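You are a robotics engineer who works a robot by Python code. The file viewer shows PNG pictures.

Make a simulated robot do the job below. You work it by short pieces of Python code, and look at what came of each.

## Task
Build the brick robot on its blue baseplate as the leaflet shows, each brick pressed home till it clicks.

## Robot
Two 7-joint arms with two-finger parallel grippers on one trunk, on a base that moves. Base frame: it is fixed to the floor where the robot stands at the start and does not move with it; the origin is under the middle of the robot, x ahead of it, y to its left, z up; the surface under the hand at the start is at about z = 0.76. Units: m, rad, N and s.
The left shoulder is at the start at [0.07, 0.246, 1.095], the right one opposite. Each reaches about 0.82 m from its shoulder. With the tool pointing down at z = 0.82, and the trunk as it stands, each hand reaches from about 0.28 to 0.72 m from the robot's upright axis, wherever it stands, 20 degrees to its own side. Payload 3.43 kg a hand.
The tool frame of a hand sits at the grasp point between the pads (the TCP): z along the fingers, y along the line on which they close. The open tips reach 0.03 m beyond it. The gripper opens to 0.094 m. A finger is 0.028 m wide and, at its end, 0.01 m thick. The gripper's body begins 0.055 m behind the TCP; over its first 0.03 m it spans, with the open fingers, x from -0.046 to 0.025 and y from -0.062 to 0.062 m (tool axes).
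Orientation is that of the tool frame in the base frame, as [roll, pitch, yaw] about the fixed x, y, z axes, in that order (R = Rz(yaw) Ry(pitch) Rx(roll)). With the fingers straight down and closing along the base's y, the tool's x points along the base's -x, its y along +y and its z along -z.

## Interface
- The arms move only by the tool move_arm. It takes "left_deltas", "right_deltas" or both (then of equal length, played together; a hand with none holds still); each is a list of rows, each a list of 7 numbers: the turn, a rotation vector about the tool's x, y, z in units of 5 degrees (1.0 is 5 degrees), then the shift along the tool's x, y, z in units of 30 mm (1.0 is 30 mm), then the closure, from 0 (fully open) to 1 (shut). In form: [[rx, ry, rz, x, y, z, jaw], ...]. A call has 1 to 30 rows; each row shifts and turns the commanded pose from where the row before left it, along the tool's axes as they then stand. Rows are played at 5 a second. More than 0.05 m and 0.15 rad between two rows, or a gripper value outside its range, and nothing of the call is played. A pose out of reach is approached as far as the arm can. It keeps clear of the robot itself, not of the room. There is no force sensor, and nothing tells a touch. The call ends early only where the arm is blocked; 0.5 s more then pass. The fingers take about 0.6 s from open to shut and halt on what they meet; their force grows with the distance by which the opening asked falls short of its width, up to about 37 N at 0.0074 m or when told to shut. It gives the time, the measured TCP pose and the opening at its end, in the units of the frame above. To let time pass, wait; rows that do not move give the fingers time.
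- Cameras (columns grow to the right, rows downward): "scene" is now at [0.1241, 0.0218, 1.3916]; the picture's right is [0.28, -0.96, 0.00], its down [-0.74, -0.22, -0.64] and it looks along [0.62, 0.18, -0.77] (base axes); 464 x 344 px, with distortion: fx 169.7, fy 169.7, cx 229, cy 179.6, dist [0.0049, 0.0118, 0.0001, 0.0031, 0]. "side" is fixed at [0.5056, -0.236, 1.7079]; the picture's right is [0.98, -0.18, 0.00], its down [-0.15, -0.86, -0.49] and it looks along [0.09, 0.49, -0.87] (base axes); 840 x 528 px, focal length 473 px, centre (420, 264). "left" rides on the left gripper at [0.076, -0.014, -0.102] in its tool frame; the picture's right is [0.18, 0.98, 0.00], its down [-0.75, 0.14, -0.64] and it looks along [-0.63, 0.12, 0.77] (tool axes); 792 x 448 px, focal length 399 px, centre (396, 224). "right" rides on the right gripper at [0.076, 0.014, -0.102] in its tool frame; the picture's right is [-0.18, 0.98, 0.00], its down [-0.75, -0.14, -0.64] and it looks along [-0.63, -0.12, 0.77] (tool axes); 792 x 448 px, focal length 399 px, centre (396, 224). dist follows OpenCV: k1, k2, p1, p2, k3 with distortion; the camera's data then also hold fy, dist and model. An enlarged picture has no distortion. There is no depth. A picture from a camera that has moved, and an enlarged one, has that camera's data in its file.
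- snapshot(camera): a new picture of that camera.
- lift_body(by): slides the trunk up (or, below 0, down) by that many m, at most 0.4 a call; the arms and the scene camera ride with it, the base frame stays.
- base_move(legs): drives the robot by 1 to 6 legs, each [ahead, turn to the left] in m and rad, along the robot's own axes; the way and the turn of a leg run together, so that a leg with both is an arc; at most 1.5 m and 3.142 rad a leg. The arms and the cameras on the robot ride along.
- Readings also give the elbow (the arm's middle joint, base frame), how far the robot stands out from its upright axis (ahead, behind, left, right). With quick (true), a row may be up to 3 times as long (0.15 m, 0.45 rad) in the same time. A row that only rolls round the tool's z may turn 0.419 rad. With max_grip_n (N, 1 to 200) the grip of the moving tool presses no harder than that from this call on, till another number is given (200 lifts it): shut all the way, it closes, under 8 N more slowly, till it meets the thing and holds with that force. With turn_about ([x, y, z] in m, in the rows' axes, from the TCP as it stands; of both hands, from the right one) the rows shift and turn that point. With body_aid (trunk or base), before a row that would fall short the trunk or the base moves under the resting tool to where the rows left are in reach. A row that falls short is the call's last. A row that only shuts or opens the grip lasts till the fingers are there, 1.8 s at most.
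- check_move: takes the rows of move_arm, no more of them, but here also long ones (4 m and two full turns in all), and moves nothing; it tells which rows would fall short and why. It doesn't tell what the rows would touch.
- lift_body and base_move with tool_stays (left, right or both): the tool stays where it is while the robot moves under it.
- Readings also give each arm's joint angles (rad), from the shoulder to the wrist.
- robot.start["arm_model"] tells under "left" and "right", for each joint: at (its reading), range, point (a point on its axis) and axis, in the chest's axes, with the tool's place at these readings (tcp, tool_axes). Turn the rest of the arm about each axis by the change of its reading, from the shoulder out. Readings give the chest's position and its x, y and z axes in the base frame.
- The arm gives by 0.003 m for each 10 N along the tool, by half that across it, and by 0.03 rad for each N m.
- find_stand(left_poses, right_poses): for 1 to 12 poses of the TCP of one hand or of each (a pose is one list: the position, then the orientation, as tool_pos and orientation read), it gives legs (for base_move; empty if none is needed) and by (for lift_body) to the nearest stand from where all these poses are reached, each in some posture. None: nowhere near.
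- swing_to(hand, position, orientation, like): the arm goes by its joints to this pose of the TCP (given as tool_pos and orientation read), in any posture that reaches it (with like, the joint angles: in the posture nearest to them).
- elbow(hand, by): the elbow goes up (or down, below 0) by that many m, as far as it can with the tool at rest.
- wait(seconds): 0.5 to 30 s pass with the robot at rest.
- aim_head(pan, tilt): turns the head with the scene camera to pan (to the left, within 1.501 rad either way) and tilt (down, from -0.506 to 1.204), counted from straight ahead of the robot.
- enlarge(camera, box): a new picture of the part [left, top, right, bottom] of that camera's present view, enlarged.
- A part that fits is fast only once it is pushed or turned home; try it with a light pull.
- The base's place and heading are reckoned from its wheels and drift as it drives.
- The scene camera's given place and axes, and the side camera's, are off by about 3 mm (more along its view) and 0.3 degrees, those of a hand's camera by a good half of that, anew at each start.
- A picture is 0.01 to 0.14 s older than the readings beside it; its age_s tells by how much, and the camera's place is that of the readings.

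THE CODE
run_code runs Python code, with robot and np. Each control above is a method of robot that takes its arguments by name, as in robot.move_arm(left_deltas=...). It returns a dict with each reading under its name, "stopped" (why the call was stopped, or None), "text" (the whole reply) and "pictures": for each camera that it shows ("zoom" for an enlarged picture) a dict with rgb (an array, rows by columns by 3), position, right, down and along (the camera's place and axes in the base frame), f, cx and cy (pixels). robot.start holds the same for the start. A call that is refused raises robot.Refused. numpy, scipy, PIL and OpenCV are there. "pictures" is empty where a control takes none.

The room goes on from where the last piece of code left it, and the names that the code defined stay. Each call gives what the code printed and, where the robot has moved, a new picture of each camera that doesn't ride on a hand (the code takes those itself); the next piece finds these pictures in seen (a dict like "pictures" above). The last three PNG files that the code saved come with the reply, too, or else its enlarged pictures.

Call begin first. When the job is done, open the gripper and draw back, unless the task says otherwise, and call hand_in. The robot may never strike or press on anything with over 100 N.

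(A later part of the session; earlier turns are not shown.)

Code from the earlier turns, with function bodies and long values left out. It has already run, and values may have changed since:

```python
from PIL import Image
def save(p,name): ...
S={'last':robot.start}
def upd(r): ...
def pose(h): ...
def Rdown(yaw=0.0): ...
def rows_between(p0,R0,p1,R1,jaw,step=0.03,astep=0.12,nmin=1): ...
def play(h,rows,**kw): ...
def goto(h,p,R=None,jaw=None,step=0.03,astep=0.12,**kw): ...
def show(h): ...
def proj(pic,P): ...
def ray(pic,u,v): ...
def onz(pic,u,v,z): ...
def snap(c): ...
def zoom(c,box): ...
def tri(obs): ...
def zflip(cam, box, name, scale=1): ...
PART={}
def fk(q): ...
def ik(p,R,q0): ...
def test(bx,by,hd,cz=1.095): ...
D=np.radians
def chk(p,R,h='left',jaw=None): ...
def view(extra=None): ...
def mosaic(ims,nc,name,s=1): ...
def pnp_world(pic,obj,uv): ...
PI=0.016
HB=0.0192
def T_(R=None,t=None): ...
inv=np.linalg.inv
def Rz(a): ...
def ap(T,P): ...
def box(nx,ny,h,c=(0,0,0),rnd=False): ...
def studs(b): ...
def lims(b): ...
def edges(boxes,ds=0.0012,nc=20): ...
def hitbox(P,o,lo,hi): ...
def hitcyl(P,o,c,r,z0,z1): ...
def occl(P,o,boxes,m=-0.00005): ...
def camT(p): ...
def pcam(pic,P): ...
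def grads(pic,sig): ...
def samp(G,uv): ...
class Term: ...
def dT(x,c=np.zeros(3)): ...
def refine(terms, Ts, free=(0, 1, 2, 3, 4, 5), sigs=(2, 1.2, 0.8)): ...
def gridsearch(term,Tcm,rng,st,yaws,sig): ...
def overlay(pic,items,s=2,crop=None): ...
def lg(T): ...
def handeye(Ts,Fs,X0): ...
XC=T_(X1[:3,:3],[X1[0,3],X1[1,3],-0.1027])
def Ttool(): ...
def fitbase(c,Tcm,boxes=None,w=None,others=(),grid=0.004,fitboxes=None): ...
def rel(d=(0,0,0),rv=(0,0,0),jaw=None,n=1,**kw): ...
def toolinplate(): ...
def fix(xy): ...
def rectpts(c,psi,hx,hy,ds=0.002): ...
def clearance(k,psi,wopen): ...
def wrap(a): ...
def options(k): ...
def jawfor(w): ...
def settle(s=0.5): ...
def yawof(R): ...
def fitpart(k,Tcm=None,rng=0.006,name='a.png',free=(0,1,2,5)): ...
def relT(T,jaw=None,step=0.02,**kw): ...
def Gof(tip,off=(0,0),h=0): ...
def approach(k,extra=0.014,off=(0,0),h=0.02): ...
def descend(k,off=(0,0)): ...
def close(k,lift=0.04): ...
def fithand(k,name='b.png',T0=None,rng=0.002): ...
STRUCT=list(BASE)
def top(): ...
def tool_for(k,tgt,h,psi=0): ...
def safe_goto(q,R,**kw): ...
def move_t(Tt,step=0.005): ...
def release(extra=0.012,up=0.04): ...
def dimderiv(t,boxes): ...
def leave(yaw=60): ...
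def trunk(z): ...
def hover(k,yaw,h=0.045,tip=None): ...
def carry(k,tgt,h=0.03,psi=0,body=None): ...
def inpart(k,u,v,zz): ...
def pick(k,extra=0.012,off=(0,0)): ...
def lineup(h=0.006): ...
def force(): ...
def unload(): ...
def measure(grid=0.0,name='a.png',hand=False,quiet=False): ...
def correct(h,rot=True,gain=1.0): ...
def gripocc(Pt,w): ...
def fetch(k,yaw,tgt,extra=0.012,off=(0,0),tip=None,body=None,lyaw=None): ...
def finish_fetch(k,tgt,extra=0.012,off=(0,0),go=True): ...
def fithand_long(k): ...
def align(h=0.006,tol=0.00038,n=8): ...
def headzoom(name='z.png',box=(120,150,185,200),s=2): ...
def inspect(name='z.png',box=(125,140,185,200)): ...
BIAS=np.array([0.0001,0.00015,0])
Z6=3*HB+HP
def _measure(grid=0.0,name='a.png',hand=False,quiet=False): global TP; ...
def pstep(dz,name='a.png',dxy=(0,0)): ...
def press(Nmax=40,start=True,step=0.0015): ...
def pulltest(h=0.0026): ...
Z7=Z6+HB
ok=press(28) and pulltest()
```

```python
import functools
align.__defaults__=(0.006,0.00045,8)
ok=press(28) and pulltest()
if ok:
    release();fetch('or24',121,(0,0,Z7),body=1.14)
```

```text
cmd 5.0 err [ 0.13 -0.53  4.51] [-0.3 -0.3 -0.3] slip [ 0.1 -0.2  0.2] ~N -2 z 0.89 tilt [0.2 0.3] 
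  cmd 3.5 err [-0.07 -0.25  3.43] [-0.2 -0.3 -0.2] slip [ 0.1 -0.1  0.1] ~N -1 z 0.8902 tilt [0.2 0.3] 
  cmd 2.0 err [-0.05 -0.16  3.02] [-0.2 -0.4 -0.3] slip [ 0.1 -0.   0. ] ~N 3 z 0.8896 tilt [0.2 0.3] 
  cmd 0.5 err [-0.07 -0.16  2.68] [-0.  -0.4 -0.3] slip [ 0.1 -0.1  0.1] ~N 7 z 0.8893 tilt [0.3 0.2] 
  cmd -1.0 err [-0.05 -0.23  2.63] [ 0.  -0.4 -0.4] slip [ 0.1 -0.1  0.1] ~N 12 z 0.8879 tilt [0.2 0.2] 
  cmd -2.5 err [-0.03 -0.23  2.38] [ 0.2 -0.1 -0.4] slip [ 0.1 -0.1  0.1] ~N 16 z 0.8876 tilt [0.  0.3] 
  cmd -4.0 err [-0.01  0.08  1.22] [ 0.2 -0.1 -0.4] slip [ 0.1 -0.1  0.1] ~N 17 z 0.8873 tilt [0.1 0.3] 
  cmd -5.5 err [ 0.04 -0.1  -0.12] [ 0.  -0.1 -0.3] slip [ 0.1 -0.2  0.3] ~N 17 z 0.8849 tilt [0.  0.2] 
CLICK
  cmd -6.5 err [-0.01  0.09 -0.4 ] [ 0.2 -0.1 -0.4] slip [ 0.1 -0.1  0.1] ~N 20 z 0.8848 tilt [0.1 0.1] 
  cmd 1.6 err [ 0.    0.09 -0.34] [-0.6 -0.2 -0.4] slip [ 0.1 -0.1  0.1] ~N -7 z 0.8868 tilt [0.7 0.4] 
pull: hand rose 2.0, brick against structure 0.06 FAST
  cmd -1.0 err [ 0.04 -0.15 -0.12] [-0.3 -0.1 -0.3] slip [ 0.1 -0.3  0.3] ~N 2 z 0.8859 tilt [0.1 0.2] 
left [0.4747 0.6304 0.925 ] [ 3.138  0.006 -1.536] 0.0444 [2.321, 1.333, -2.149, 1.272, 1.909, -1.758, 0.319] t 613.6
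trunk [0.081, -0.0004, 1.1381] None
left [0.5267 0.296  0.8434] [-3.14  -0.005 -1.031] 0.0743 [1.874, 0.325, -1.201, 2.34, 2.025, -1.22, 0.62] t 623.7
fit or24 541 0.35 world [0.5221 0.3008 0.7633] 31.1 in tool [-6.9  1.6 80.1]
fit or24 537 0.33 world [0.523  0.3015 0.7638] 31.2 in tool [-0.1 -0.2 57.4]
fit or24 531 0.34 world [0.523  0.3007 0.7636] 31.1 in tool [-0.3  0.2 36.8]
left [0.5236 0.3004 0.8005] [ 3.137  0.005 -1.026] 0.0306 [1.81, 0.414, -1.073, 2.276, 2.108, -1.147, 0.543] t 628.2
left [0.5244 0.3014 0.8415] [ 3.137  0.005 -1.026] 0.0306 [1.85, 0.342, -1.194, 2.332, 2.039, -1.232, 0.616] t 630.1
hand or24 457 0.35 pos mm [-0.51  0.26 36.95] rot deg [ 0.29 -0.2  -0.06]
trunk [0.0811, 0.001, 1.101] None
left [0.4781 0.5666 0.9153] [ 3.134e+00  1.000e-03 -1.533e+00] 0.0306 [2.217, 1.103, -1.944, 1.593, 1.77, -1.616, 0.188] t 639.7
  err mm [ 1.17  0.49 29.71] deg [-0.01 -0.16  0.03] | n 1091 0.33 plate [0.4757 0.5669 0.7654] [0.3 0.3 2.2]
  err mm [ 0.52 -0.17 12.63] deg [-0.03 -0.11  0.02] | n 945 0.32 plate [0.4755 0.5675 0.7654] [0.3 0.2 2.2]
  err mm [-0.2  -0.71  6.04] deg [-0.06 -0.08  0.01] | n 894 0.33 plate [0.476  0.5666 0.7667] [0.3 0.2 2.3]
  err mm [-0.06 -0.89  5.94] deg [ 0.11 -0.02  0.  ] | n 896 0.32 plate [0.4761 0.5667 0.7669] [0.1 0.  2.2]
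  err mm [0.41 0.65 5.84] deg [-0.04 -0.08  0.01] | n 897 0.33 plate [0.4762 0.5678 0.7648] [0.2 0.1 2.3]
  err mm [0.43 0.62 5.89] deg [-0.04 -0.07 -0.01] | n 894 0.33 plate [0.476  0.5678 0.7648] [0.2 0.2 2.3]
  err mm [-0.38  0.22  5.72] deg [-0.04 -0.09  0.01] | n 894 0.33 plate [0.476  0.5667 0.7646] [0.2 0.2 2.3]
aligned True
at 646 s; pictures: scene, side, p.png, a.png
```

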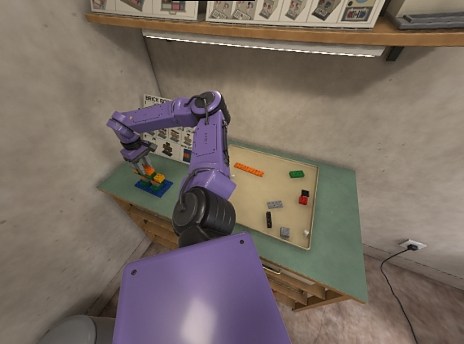

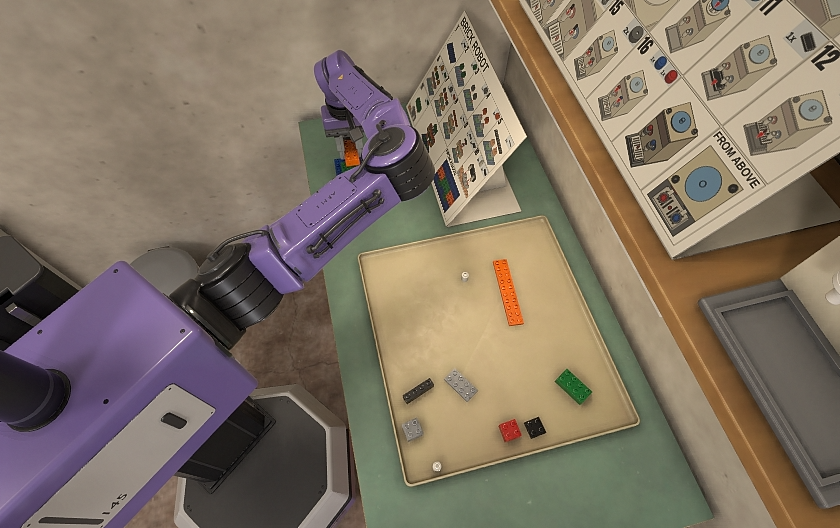

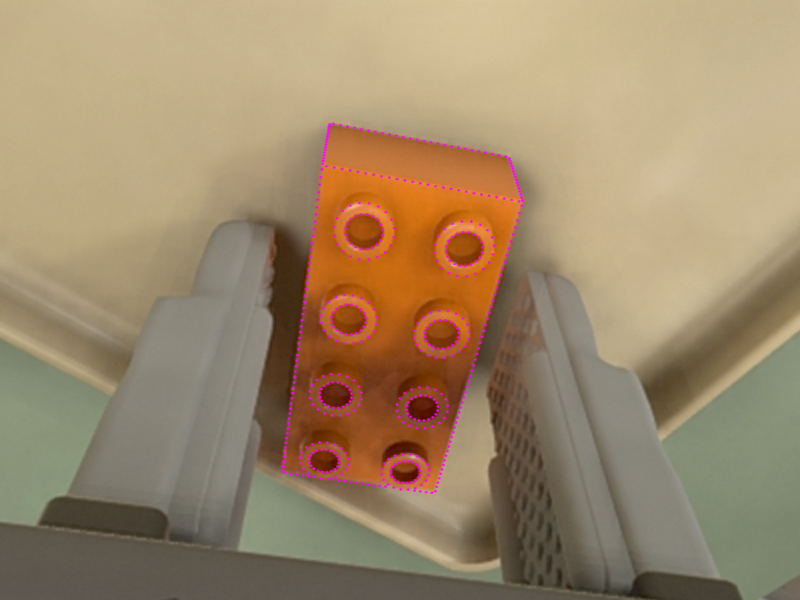

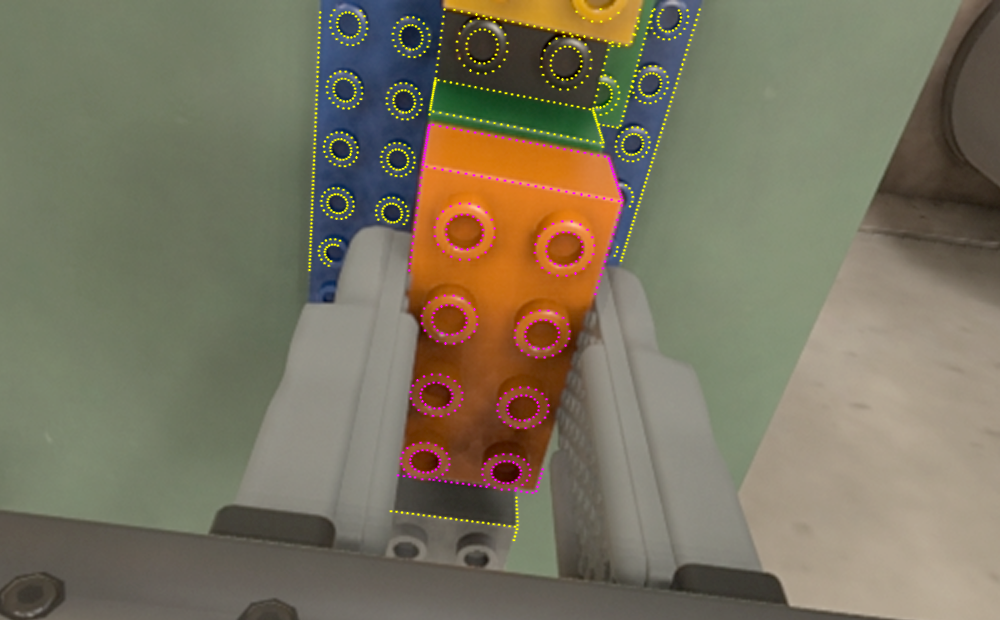

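```python
ok=press(45) and pulltest()
if ok:
    release();fetch('gyC',14,(0,-0.064,Z7),body=1.16,extra=0.011)
```

```text
cmd 4.2 err [-0.18 -0.04  4.77] [-0.5 -0.3 -0. ] slip [ 0.1 -0.3  0.2] ~N 1 z 0.8896 tilt [0.2 0.1] 
  cmd 2.7 err [ 0.1  -0.06  3.81] [-0.4 -0.2 -0.1] slip [ 0.1 -0.3  0.2] ~N 3 z 0.8897 tilt [0.4 0.1] 
  cmd 1.2 err [ 0.07 -0.07  3.65] [-0.7 -0.1 -0.1] slip [ 0.1 -0.3  0.2] ~N 7 z 0.8895 tilt [0.3 0.2] 
  cmd -0.3 err [ 0.03 -0.06  3.56] [-0.7 -0.1 -0.1] slip [ 0.1 -0.3  0.2] ~N 12 z 0.8894 tilt [0.3 0.2] 
  cmd -1.8 err [ 0.06 -0.06  3.44] [-0.6 -0.1 -0.1] slip [ 0.1 -0.3  0.2] ~N 17 z 0.8893 tilt [0.3 0.1] 
  cmd -3.3 err [ 0.08 -0.07  3.42] [-0.6 -0.1 -0.1] slip [ 0.1 -0.3  0.2] ~N 22 z 0.8892 tilt [0.4 0.1] 
  cmd -4.8 err [ 0.07 -0.05  3.31] [-0.5 -0.1 -0.2] slip [ 0.1 -0.3  0.2] ~N 26 z 0.8899 tilt [0.3 0.1] 
  cmd -6.3 err [ 0.04 -0.07  3.17] [-0.4 -0.3 -0.2] slip [ 0.1 -0.3  0.2] ~N 31 z 0.8898 tilt [0.2 0.2] 
  cmd -7.8 err [ 0.07 -0.1   3.04] [-0.3 -0.3 -0.2] slip [ 0.1 -0.3  0.2] ~N 35 z 0.8897 tilt [0.1 0. ] 
  cmd -9.3 err [ 0.    0.13 -0.23] [-0.2 -0.1 -0.1] slip [ 0.1 -0.2  0.1] ~N 30 z 0.8862 tilt [0.1 0.2] 
CLICK
  cmd -10.3 err [-0.06  0.12 -0.2 ] [-0.1 -0.1 -0.1] slip [ 0.1 -0.2  0.1] ~N 33 z 0.8862 tilt [0.2 0. ] 
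  cmd 1.8 err [ 0.    0.12 -0.25] [-0.1 -0.1 -0.1] slip [ 0.1 -0.2  0.1] ~N -7 z 0.8892 tilt [-0.5  0.3] 
pull: hand rose 3.0, brick against structure -0.05 FAST
  cmd -0.8 err [ 0.02  0.13 -0.25] [-0.1 -0.1 -0.1] slip [ 0.1 -0.2  0.1] ~N 1 z 0.8853 tilt [-0.1  0.1] 
left [0.4756 0.566  0.9263] [ 3.135e+00 -3.000e-03 -1.533e+00] 0.0443 [2.243, 1.093, -1.981, 1.593, 1.761, -1.637, 0.197] t 664.9
trunk [0.0809, 0.0002, 1.157] None
left [ 0.5181 -0.0613  0.8452] [ 3.142e+00  2.000e-03 -2.896e+00] 0.0742 [2.443, -0.082, -0.126, 2.337, 0.958, -0.211, 0.173] t 677.9
fit gyC 325 0.29 world [ 0.5267 -0.0603  0.7644] -75.4 in tool [-8.4 -1.1 80.8]
fit gyC 325 0.25 world [ 0.5258 -0.0605  0.7645] -75.3 in tool [ 0.6  0.  56.6]
fit gyC 325 0.27 world [ 0.5264 -0.061   0.7644] -75.4 in tool [-0.4 -0.3 37. ]
left [ 0.5259 -0.061   0.8013] [ 3.141  0.    -2.889] 0.0303 [2.278, 0.047, -0.103, 2.241, 0.918, -0.072, 0.084] t 683.1
left [ 0.5262 -0.061   0.8416] [ 3.141  0.    -2.889] 0.0303 [2.421, -0.07, -0.145, 2.309, 0.944, -0.222, 0.182] t 684.9
hand gyC 268 0.31 pos mm [-0.75  0.37 37.35] rot deg [-0.09  0.35 -0.37]
trunk [0.0808, -0.0001, 1.1] None
left [0.4756 0.4999 0.9171] [-3.141  0.005 -1.537] 0.0303 [2.69, 0.752, -2.004, 1.883, 1.222, -1.14, 0.117] t 695.5
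  err mm [-2.12 -0.69 30.03] deg [-0.14 -0.01 -0.14] | n 1410 0.37 plate [0.4744 0.5655 0.7666] [0.1 0.1 2.4]
  err mm [ 0.34  0.33 12.48] deg [-0.13 -0.02 -0.17] | n 1192 0.37 plate [0.4763 0.5662 0.7664] [0.1 0.1 2.5]
  err mm [-0.56 -0.18  5.94] deg [-0.15 -0.01 -0.18] | n 1132 0.37 plate [0.4748 0.5653 0.7669] [ 0.1 -0.   2.5]
  err mm [0.43 0.25 5.88] deg [-0.14 -0.01 -0.18] | n 1130 0.37 plate [0.4752 0.5659 0.7664] [ 0.1 -0.   2.5]
aligned True
at 700 s; pictures: scene, side, p.png, a.png
```

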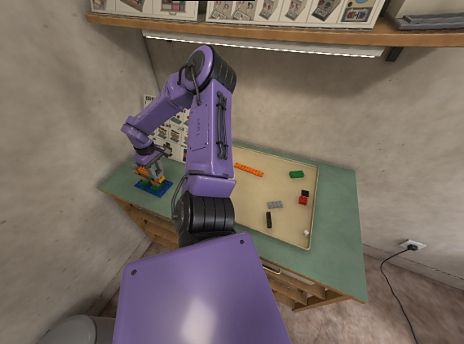

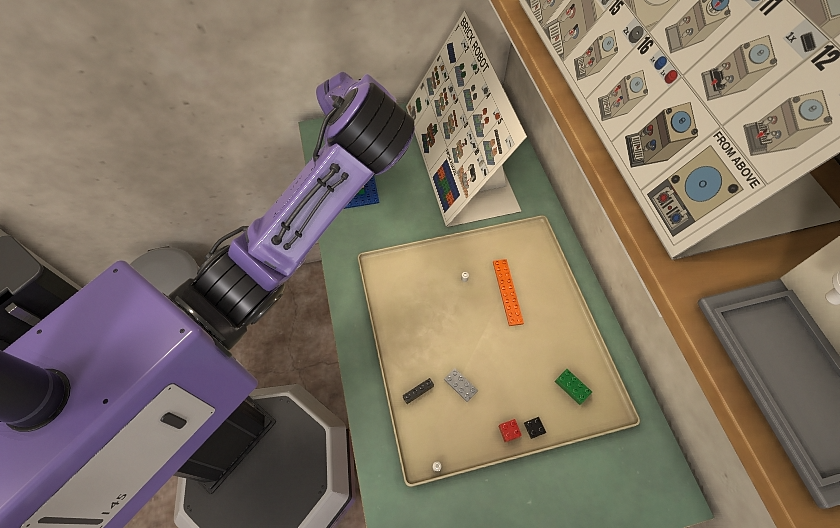

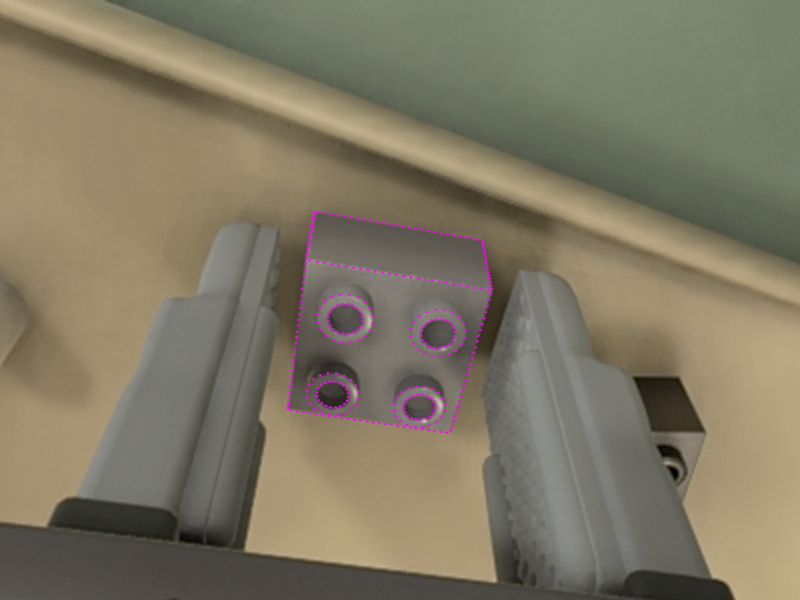

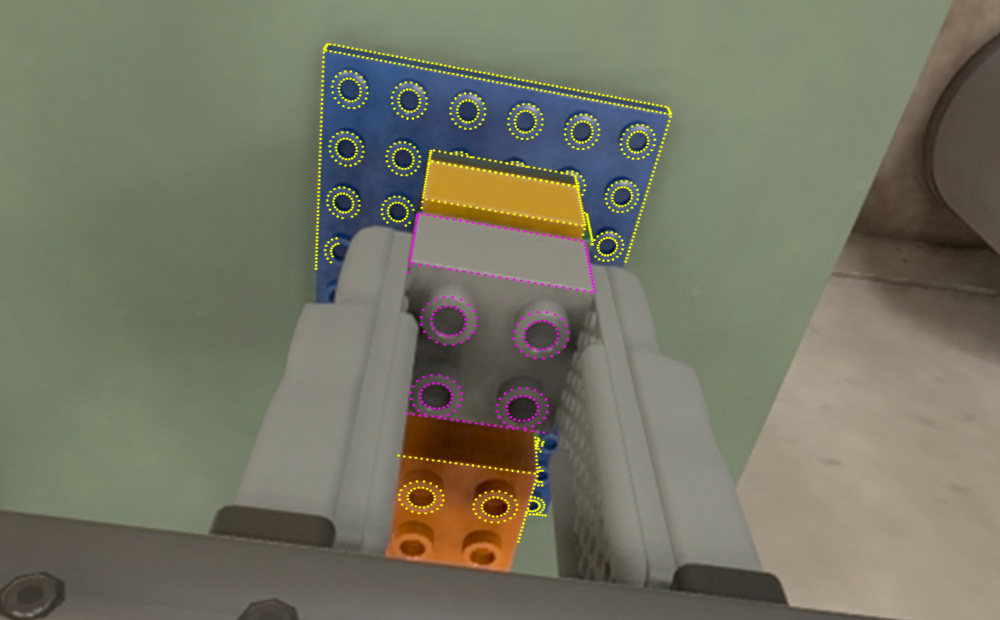

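```python
ok=press(28) and pulltest()
if ok:
    release();leave(90);inspect();hover('orP',89,tip=0.0002);fitpart('orP',rng=0.005)
    c=view();t=Term(c,PART['orP']['box'],PART['orP']['Tcm'],0.075);Image.fromarray(overlay(c,[(t.uv(PART['orP']['Tcm']),(255,0,255))],2,(150,0,650,310))).save('a.png')
```

```text
cmd 4.4 err [0.53 0.27 4.84] [ 0.1 -0.1 -0.4] slip [0.  0.  0.1] ~N 1 z 0.8923 tilt [ 0.1 -0.1] 
  cmd 2.9 err [0.5  0.36 3.53] [ 0.1 -0.1 -0.3] slip [0.  0.  0.1] ~N 2 z 0.8896 tilt [0.1 0.1] 
  cmd 1.4 err [0.53 0.33 3.53] [ 0.1 -0.2 -0.4] slip [ 0.1 -0.   0.2] ~N 7 z 0.8896 tilt [0.1 0. ] 
  cmd -0.1 err [0.51 0.31 3.51] [ 0.1 -0.1 -0.4] slip [ 0.  -0.   0.2] ~N 12 z 0.8896 tilt [0.2 0.1] 
  cmd -1.6 err [-0.17  0.12  1.81] [ 0.1 -0.3 -0.4] slip [ 0.1 -0.1  0.2] ~N 11 z 0.8882 tilt [ 0.1 -0. ] 
  cmd -3.1 err [-0.19  0.16  1.76] [ 0.2 -0.3 -0.4] slip [ 0.1 -0.   0.1] ~N 16 z 0.8881 tilt [0.2 0. ] 
  cmd -4.6 err [-0.23  0.17 -0.24] [ 0.  -0.2 -0.3] slip [ 0.  -0.   0.1] ~N 14 z 0.8866 tilt [0.2 0.1] 
CLICK
  cmd -5.6 err [-0.28  0.25 -0.73] [ 0.2 -0.1 -0.3] slip [-0.   0.   0.1] ~N 16 z 0.8861 tilt [0.1 0.1] 
  cmd 1.3 err [-0.22  0.22 -0.75] [ 0.4 -0.2 -0.3] slip [ 0.1 -0.   0.1] ~N -7 z 0.8876 tilt [-0.5 -0. ] 
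pull: hand rose 1.5, brick against structure -0.02 FAST
  cmd -1.3 err [-0.3   0.31 -0.82] [ 0.2 -0.1 -0.2] slip [-0.   0.1  0.1] ~N 1 z 0.8857 tilt [0.2 0. ] 
left [0.479  0.5023 0.9254] [-3.139  0.007 -1.539] 0.0441 [2.658, 0.749, -2.004, 1.876, 1.248, -1.178, 0.129] t 715.7
inspect 0.34
left [0.7814 0.1907 0.8397] [-3.138e+00 -2.000e-03 -1.594e+00] 0.0743 [2.066, 0.316, -1.023, 1.58, 1.286, -1.101, 1.098] t 724.9
fit orP 1003 0.35 world [0.7789 0.1969 0.7644] -0.8 in tool [-6.3  2.9 75.3]
at 725 s; pictures: scene, side, z.png, a.png
```

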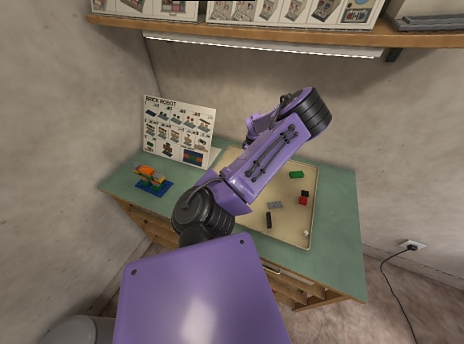

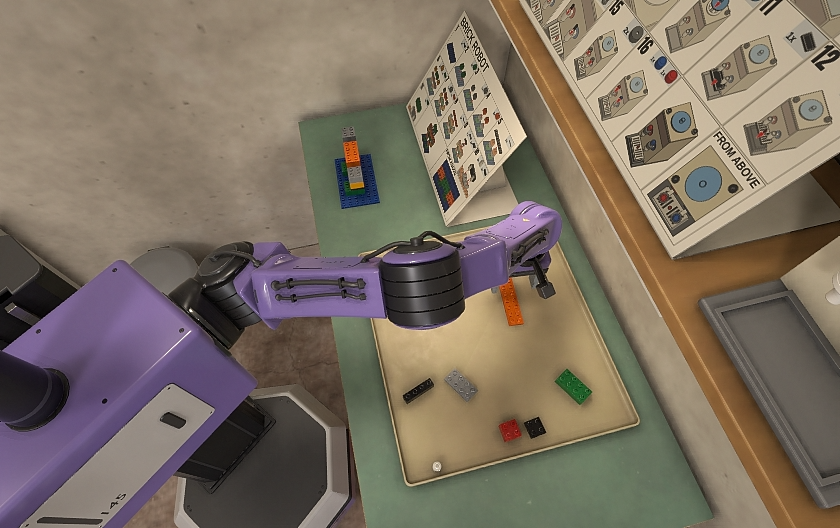

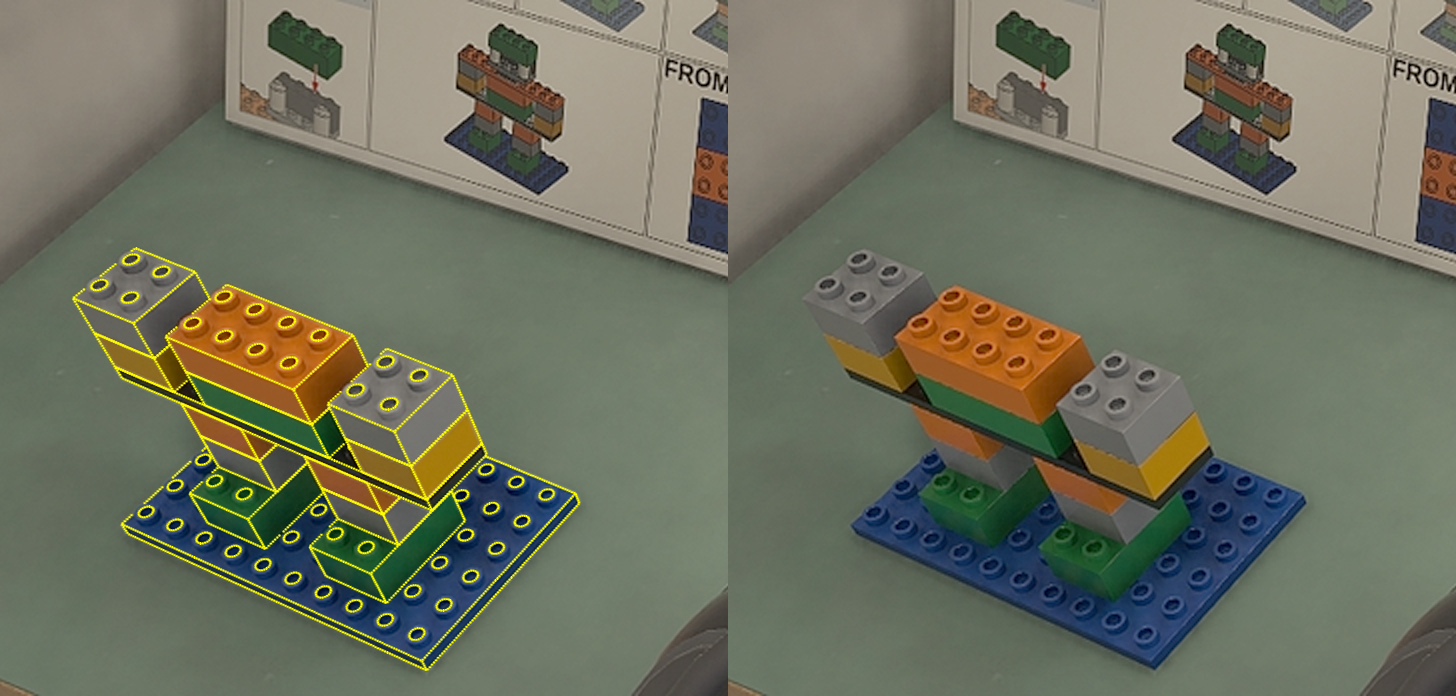

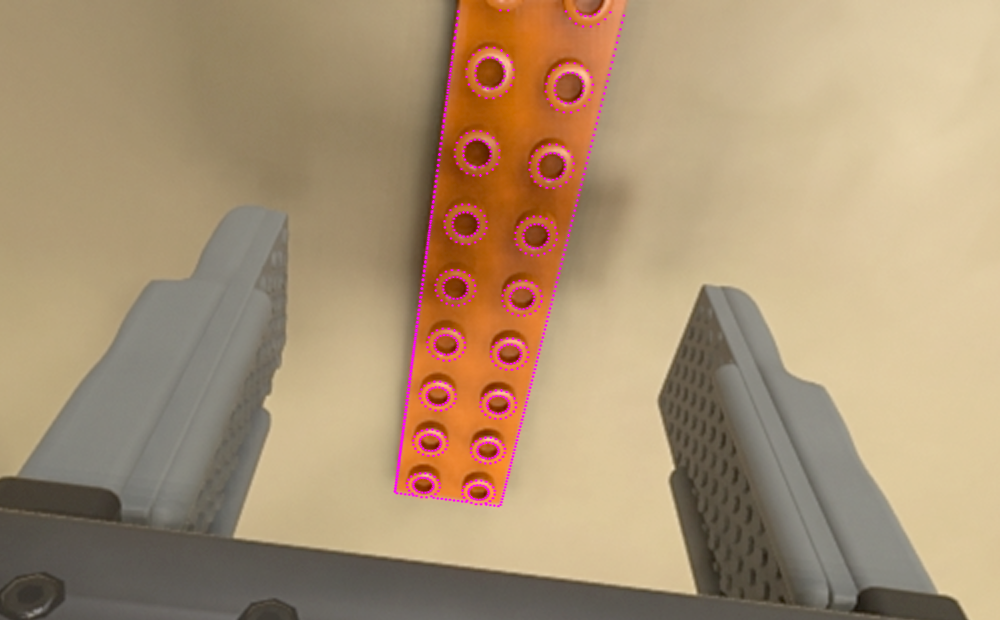

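```python
Z8=Z7+HB
finish_fetch('orP',None,0.012,go=False);fithand_long('orP')
carry('orP',(0,0,Z8),body=1.10);fithand_long('orP');lineup()
```

```text
fit orP 801 0.36 world [0.779  0.1976 0.7642] -0.9 in tool [-0.6  0.3 49.3]
fit orP 693 0.35 world [0.7779 0.1969 0.764 ] -0.9 in tool [ 0.9 -0.2 30.7]
left [0.7776 0.1978 0.7948] [-3.139e+00 -2.000e-03 -1.587e+00] 0.0305 [1.983, 0.375, -0.958, 1.546, 1.319, -1.028, 1.044] t 729.8
left [0.7781 0.1972 0.8352] [-3.139e+00 -2.000e-03 -1.587e+00] 0.0305 [2.046, 0.325, -1.03, 1.581, 1.314, -1.103, 1.079] t 731.6
hand orP 651 0.39 pos mm [ 0.83  0.19 30.88] rot deg [ 0.77 -0.27  0.01]
hand 0.38 [ 0.88  0.2  30.75] [ 0.54 -0.31 -0.03]
left [0.4759 0.569  0.9293] [ 3.134 -0.009 -1.531] 0.0305 [2.656, 0.988, -2.145, 1.58, 1.421, -1.417, 0.204] t 739.5
hand 0.4 [ 0.98  0.17 30.59] [ 0.54 -0.19 -0.06]
  err mm [-2.01  1.5  29.57] deg [-0.89 -0.76  0.13] | n 413 0.33 plate [0.476  0.5674 0.7667] [0.6 0.6 2.2]
  err mm [ 4.77  0.19 13.33] deg [-0.15  2.44 -0.33] | n 461 0.33 plate [0.477  0.5664 0.7637] [ 0.6 -1.8  2.1]
  err mm [-5.31  0.83  5.82] deg [-0.68 -2.69  0.25] | n 463 0.29 plate [0.4768 0.567  0.7646] [1.4 1.  2.2]
  err mm [-0.24  0.24  5.39] deg [ 0.67  0.72 -0.14] | n 463 0.34 plate [0.478  0.5663 0.7654] [0.6 0.3 2.3]
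  err mm [-0.19  0.2   4.95] deg [ 0.24  0.15 -0.14] | n 463 0.34 plate [0.4786 0.5665 0.7655] [0.6 0.1 2.3]
aligned True
at 745 s; pictures: scene, side, p.png, b.png, a.png
```

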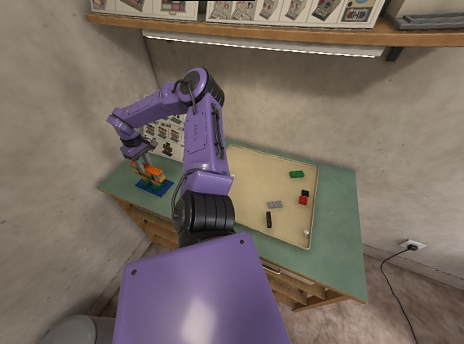

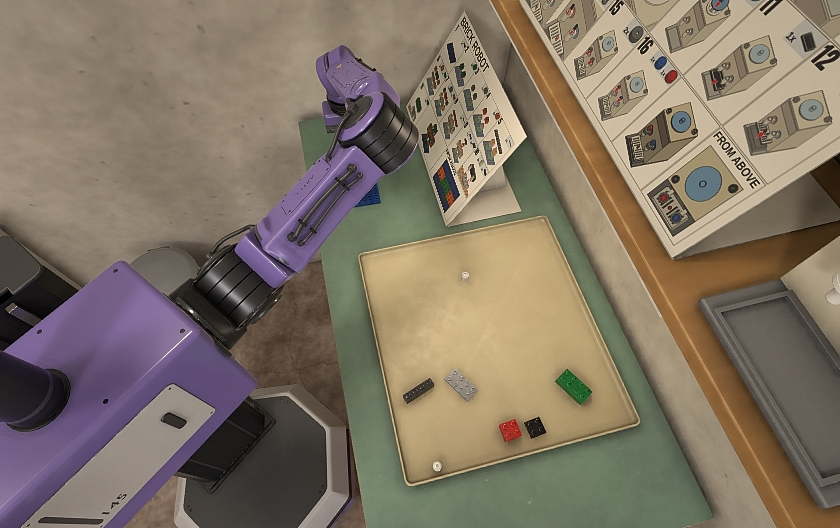

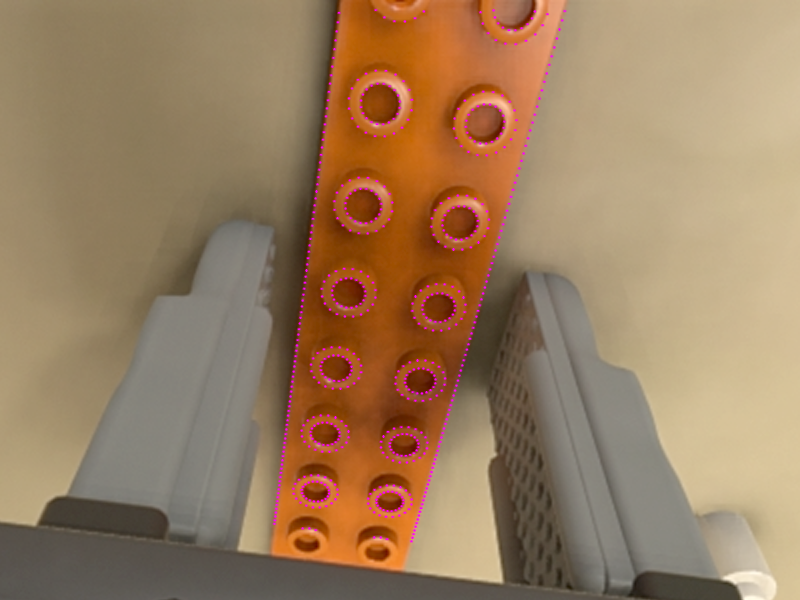

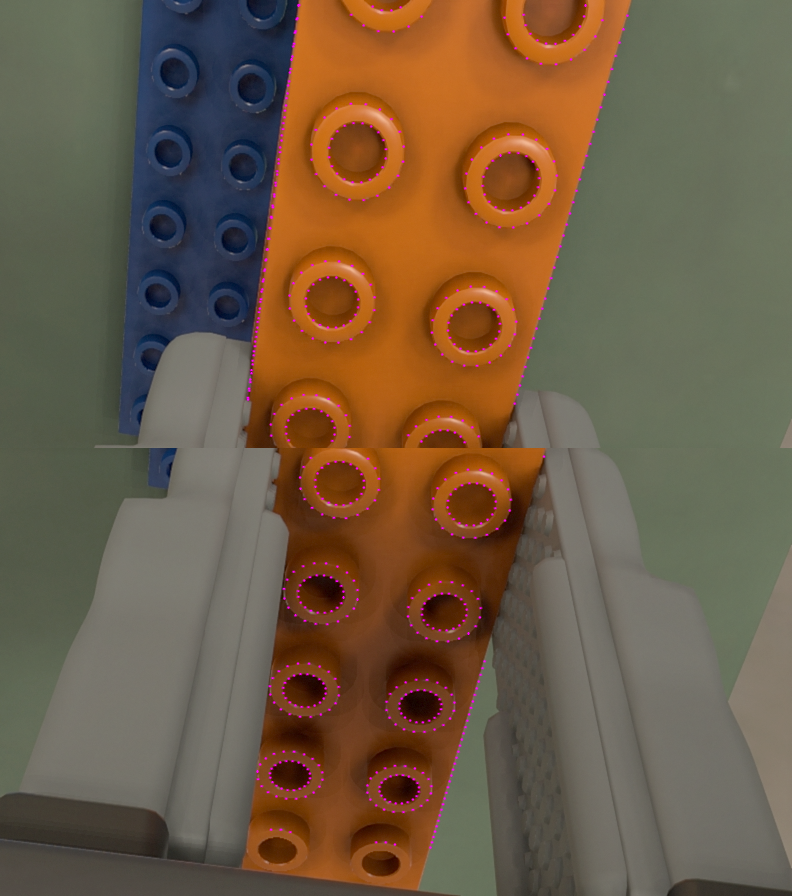

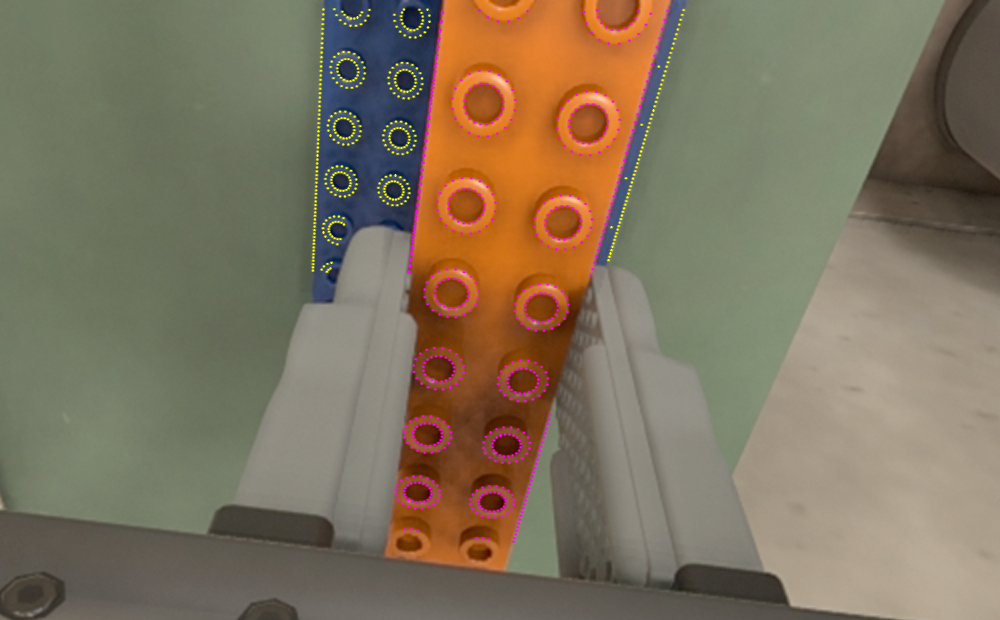

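```python
def shift(d):
    Tt=T_(None,(XC@S['F'])[:3,:3]@np.array(d));move_t(Tt)
shift([0,0,0.008]);shift([0.028,0,0]);measure(0.002);measure();F1=S['F'].copy()
Image.open('a.png').save('b.png')
shift([-0.014,0,0]);measure(0.002);measure()
```

```text
err mm [28.58 -0.26 13.27] deg [ 0.5   0.3  -0.13] | n 448 0.35 plate [0.4784 0.5638 0.7667] [ 0.2 -0.   2.2]
  err mm [28.58 -0.26 13.28] deg [ 0.49  0.29 -0.13] | n 456 0.35 plate [0.4784 0.5638 0.7667] [ 0.2 -0.   2.2]
  err mm [14.12 -0.35 12.58] deg [ 0.59  0.31 -0.23] | n 508 0.33 plate [0.4786 0.566  0.7658] [ 0.1 -0.   2.3]
  err mm [14.12 -0.35 12.58] deg [ 0.59  0.31 -0.23] | n 499 0.34 plate [0.4786 0.566  0.7658] [ 0.1 -0.   2.3]
at 751 s; pictures: scene, side, b.png, a.png
```

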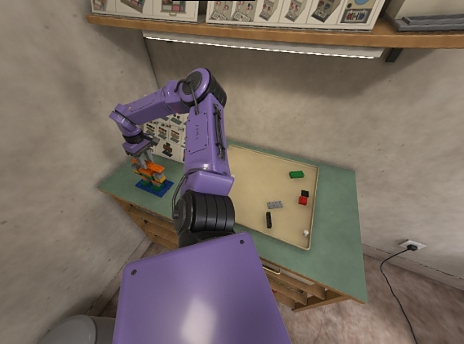

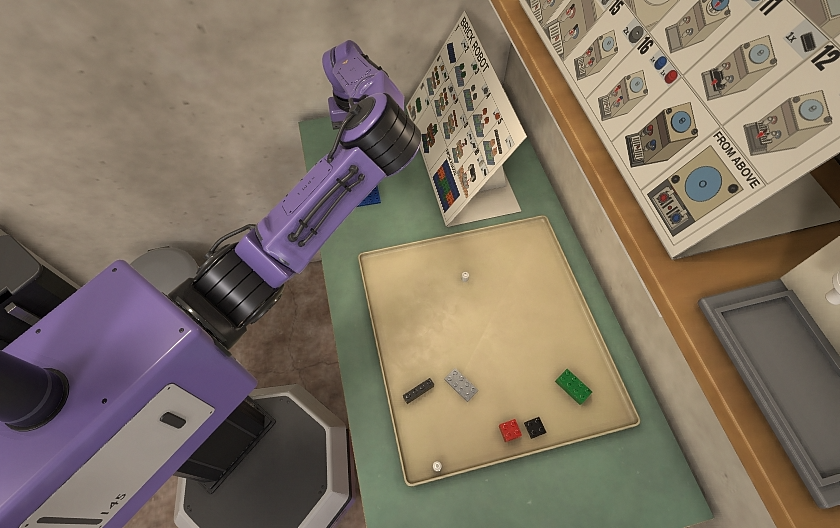

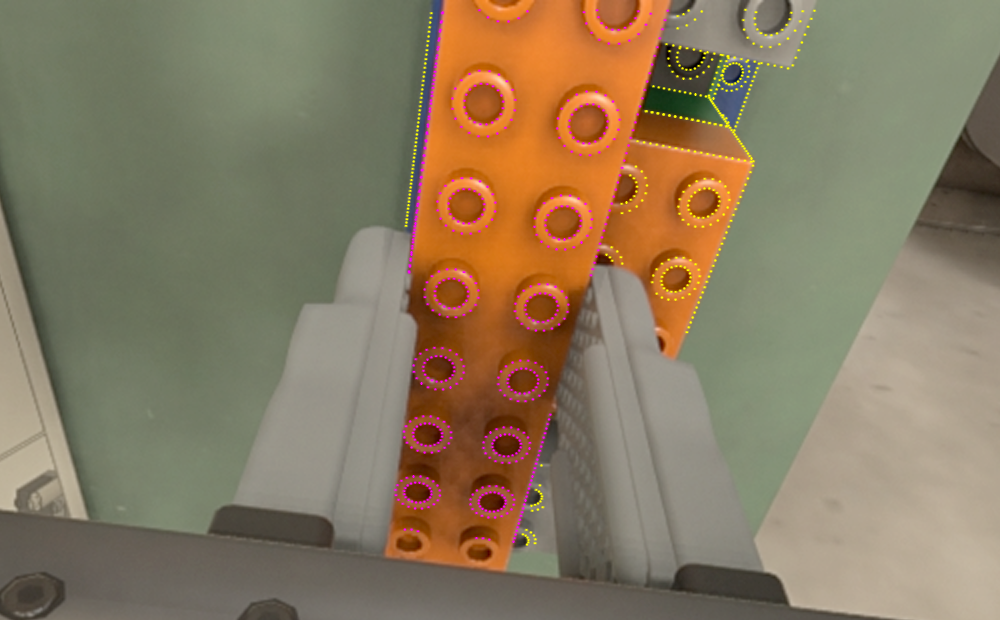

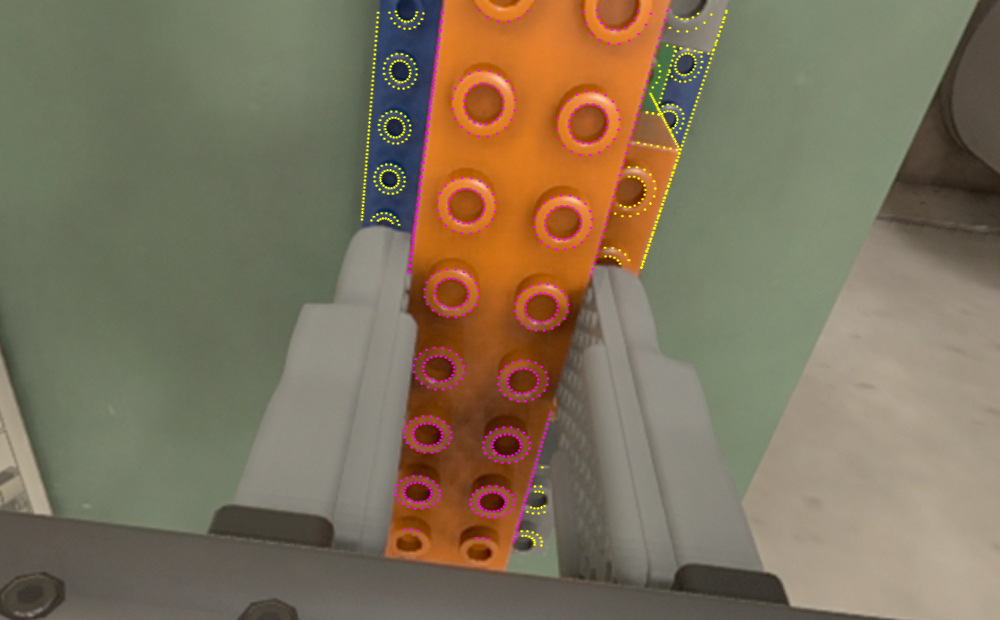

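```python
def correct_at(d):
    p=PART[S['k']];want=S['F']@T_(None,BIAS)@S['tgt']@T_(None,d)
    move_t(XC@want@inv(p['H'])@inv(XC))
for i in range(6):
    correct_at([0.02,0,0.012]);E=measure()
    if abs(E[3])<D(0.22) and abs(E[4])<D(0.45) and abs(E[5])<D(0.17): break
```

```text
err mm [19.76 -0.6  12.04] deg [0.09 0.07 0.31] | n 457 0.34 plate [0.4783 0.567  0.7663] [0.2 0.1 2.4]
  err mm [20.72 -0.15 11.84] deg [ 0.07  0.07 -0.18] | n 457 0.34 plate [0.4799 0.5648 0.7657] [0.1 0.1 2.4]
  err mm [19.46  0.38 12.55] deg [ 0.09  0.08 -0.18] | n 457 0.34 plate [0.4779 0.5651 0.7662] [0.1 0.1 2.4]
  err mm [19.91 -0.27 11.33] deg [-0.39 -0.13  0.34] | n 457 0.34 plate [0.4778 0.5664 0.7679] [0.2 0.1 2.3]
  err mm [19.94 -0.24 13.11] deg [ 0.3  -0.36 -0.18] | n 457 0.34 plate [0.4789 0.5651 0.7666] [0.1 0.1 2.4]
  err mm [20.1  -0.12 11.85] deg [ 0.08  0.1  -0.19] | n 457 0.34 plate [0.4787 0.5648 0.7663] [ 0.  -0.   2.3]
at 757 s; pictures: scene, side, a.png
```

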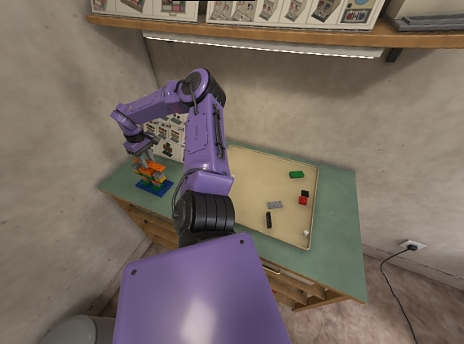

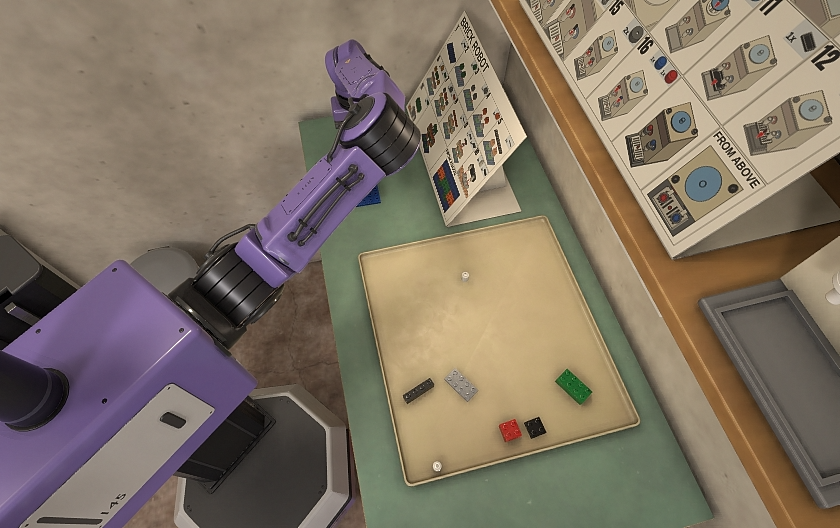

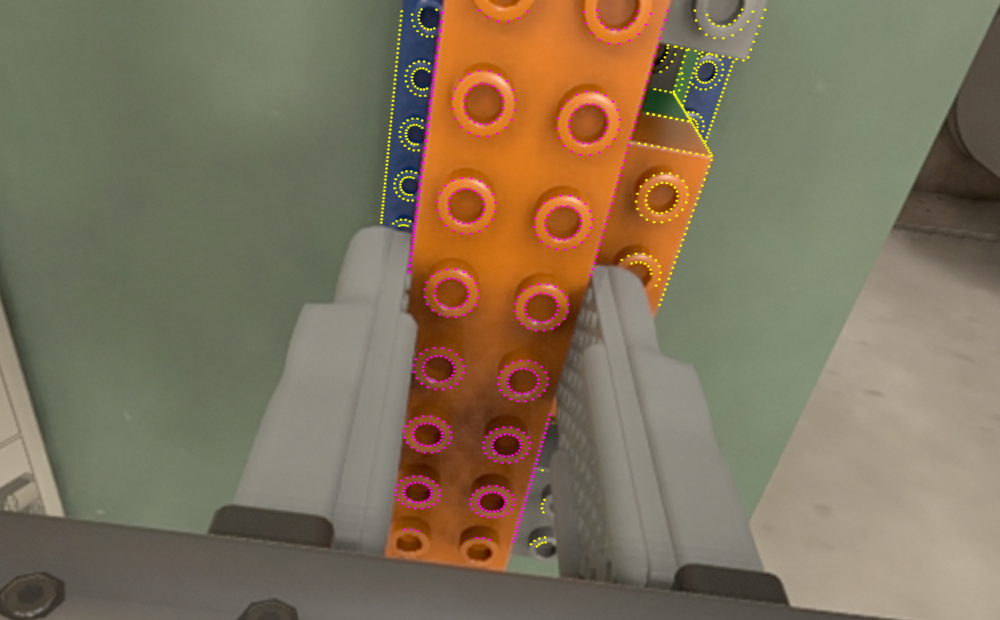

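```python
_refine=refine
def _measure_fix(grid=0.0,name='a.png',hand=False,quiet=False):
    k=S['k'];p=PART[k];c=view();w=p['box'][0]['nx']*PI;z=zoom('left',[250,0,560,175]);z2=zoom('left',[250,115,560,290]);H=p['H']
    if hand:
        H=S.get('Hm',H) if S.get('Hk')==k else H;S['Hk']=k
        ts=[Term(q,p['box'],H,w) for q in (z,z2)];M,sc=refine(ts,[H]*2,sigs=(2.5,1.5));H=H@M
    oth=[(p['box'],H)];F=S['F'];t=Term(c,STRUCT,F,w,oth)
    M,sc=gridsearch(t,F,0.002,0.0005,[0],1.0);F=F@M
    M,sc=refine([t],[F],free=(0,1,2),sigs=(1.2,0.8));F=F@M
    ts=[Term(q,STRUCT,F,w,oth) for q in (z,z2)];ts=[t_ for t_ in ts if len(t_.P)>10]
    M,sc=refine(ts,[F]*len(ts),free=(0,1,2),sigs=(2,1.3));F=F@M
    S['F']=F;S['Hm']=H;S['TPn']=Ttool()@XC@F;E=lg(inv(S['tgt'])@inv(F)@H);S['E']=E
    if not quiet: print('  err mm',np.round(E[:3]*1000,2),'deg',np.round(np.degrees(E[3:]),2),'| n',len(t.P),round(sc,2),'plate',np.round(S['TPn'][:3,3],4))
    if name:
        th=Term(c,p['box'],H,w);t=Term(c,STRUCT,F,w,oth)
        Image.fromarray(overlay(c,[(t.uv(F),(255,255,0)),(th.uv(H),(255,0,255))],2,(150,0,650,310))).save(name)
    return E
_measure_full=_measure;_measure=_measure_fix
correct(0.012,rot=False);measure();print(align(0.006,0.0003,8));headzoom(box=(125,145,180,195))
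```

```text
err mm [ 0.57  0.31 12.83] deg [ 0.08  0.1  -0.19] | n 460 0.33 plate [0.4793 0.5652 0.7645]
  err mm [ 0.03 -0.11  5.78] deg [ 0.08  0.1  -0.19] | n 456 0.32 plate [0.481  0.565  0.7642]
True
at 760 s; pictures: scene, side, a.png, z.png
```

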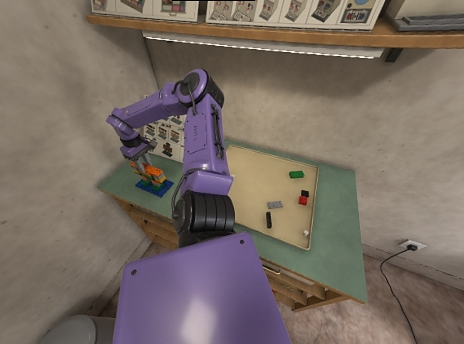

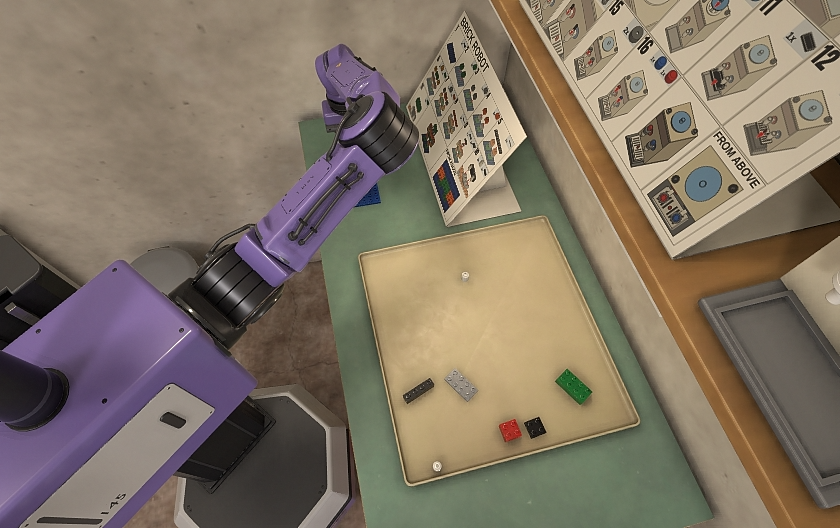

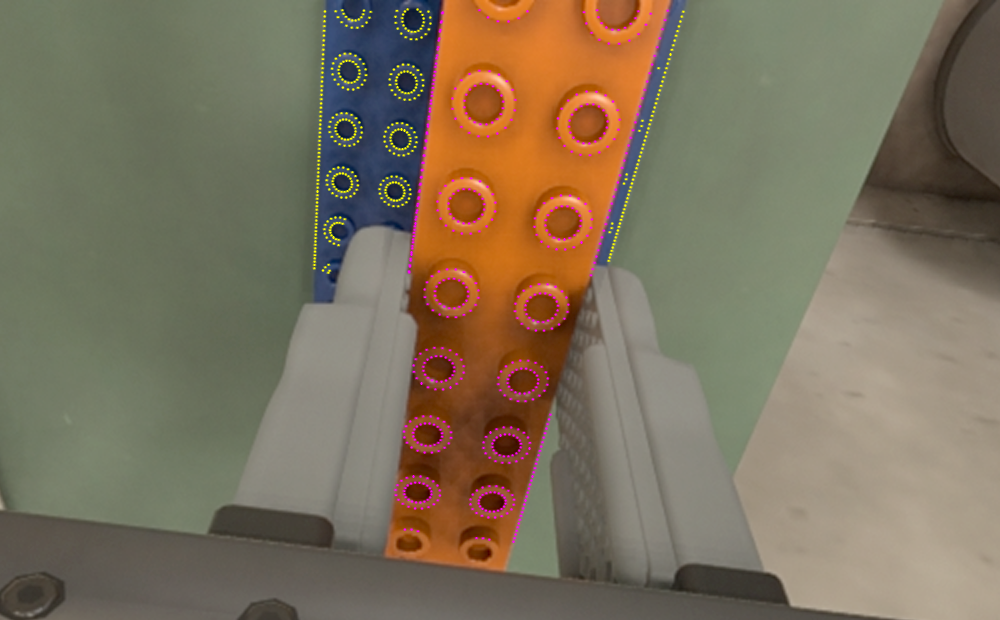

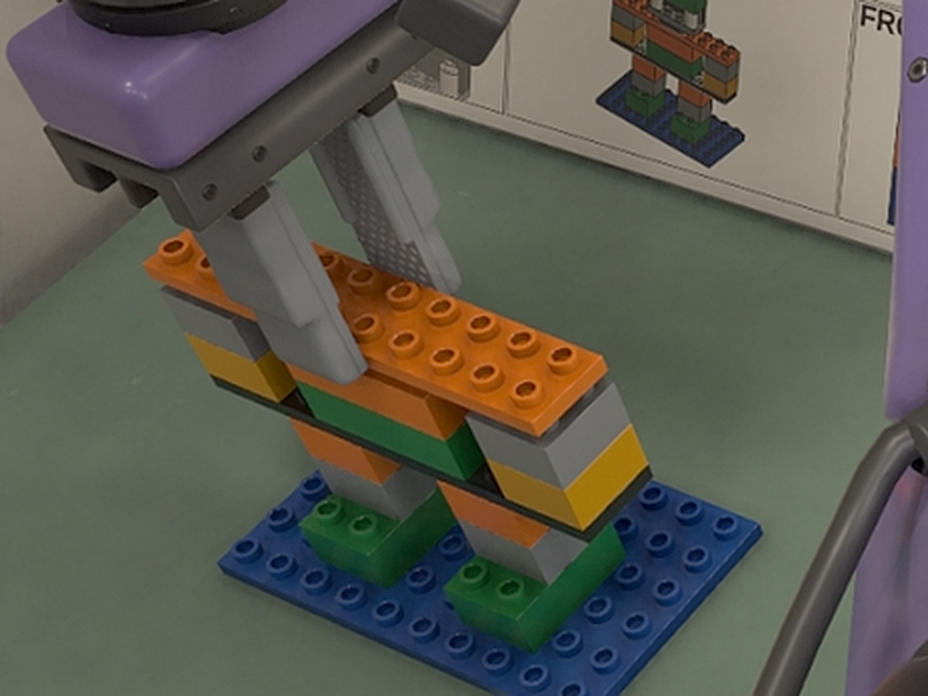

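```python
ok=press(42);headzoom(box=(125,145,180,195))
```

```text
cmd 4.3 err [ 0.2  -0.24  4.46] [ 0.1  0.1 -0.2] slip [-0. -0. -0.] ~N 1 z 0.9024 tilt [ 0.2 -0.1] 
  cmd 2.8 err [ 0.18 -0.09  4.28] [ 0.1  0.1 -0.2] slip [-0.  0. -0.] ~N 5 z 0.9022 tilt [ 0.3 -0.1] 
  cmd 1.3 err [ 0.22 -0.05  4.18] [ 0.1  0.1 -0.2] slip [-0.  0. -0.] ~N 10 z 0.9021 tilt [ 0.3 -0.1] 
  cmd -0.2 err [ 0.26 -0.03  4.08] [ 0.1  0.1 -0.2] slip [-0.  0. -0.] ~N 14 z 0.9021 tilt [ 0.3 -0.1] 
  cmd -1.7 err [ 0.29 -0.01  4.02] [ 0.1  0.1 -0.2] slip [-0.  0. -0.] ~N 19 z 0.902 tilt [ 0.3 -0.1] 
  cmd -3.2 err [0.37 0.01 3.99] [ 0.1  0.1 -0.2] slip [-0. -0. -0.] ~N 24 z 0.9025 tilt [ 0.3 -0.2] 
  cmd -4.7 err [0.41 0.05 3.93] [ 0.1  0.1 -0.2] slip [-0. -0.  0.] ~N 29 z 0.9025 tilt [ 0.3 -0.2] 
  cmd -6.2 err [0.46 0.1  3.91] [ 0.   0.1 -0.2] slip [-0. -0.  0.] ~N 34 z 0.9024 tilt [ 0.4 -0.2] 
  cmd -7.7 err [0.51 0.2  3.89] [-0.   0.2 -0.2] slip [-0. -0.  0.] ~N 39 z 0.9023 tilt [ 0.4 -0.2] 
  cmd -9.2 err [0.53 0.57 3.75] [-0.1  0.3 -0.2] slip [-0.  0. -0.] ~N 43 z 0.9022 tilt [ 0.6 -0.3] 
no click
at 770 s; pictures: scene, side, a.png, z.png
```

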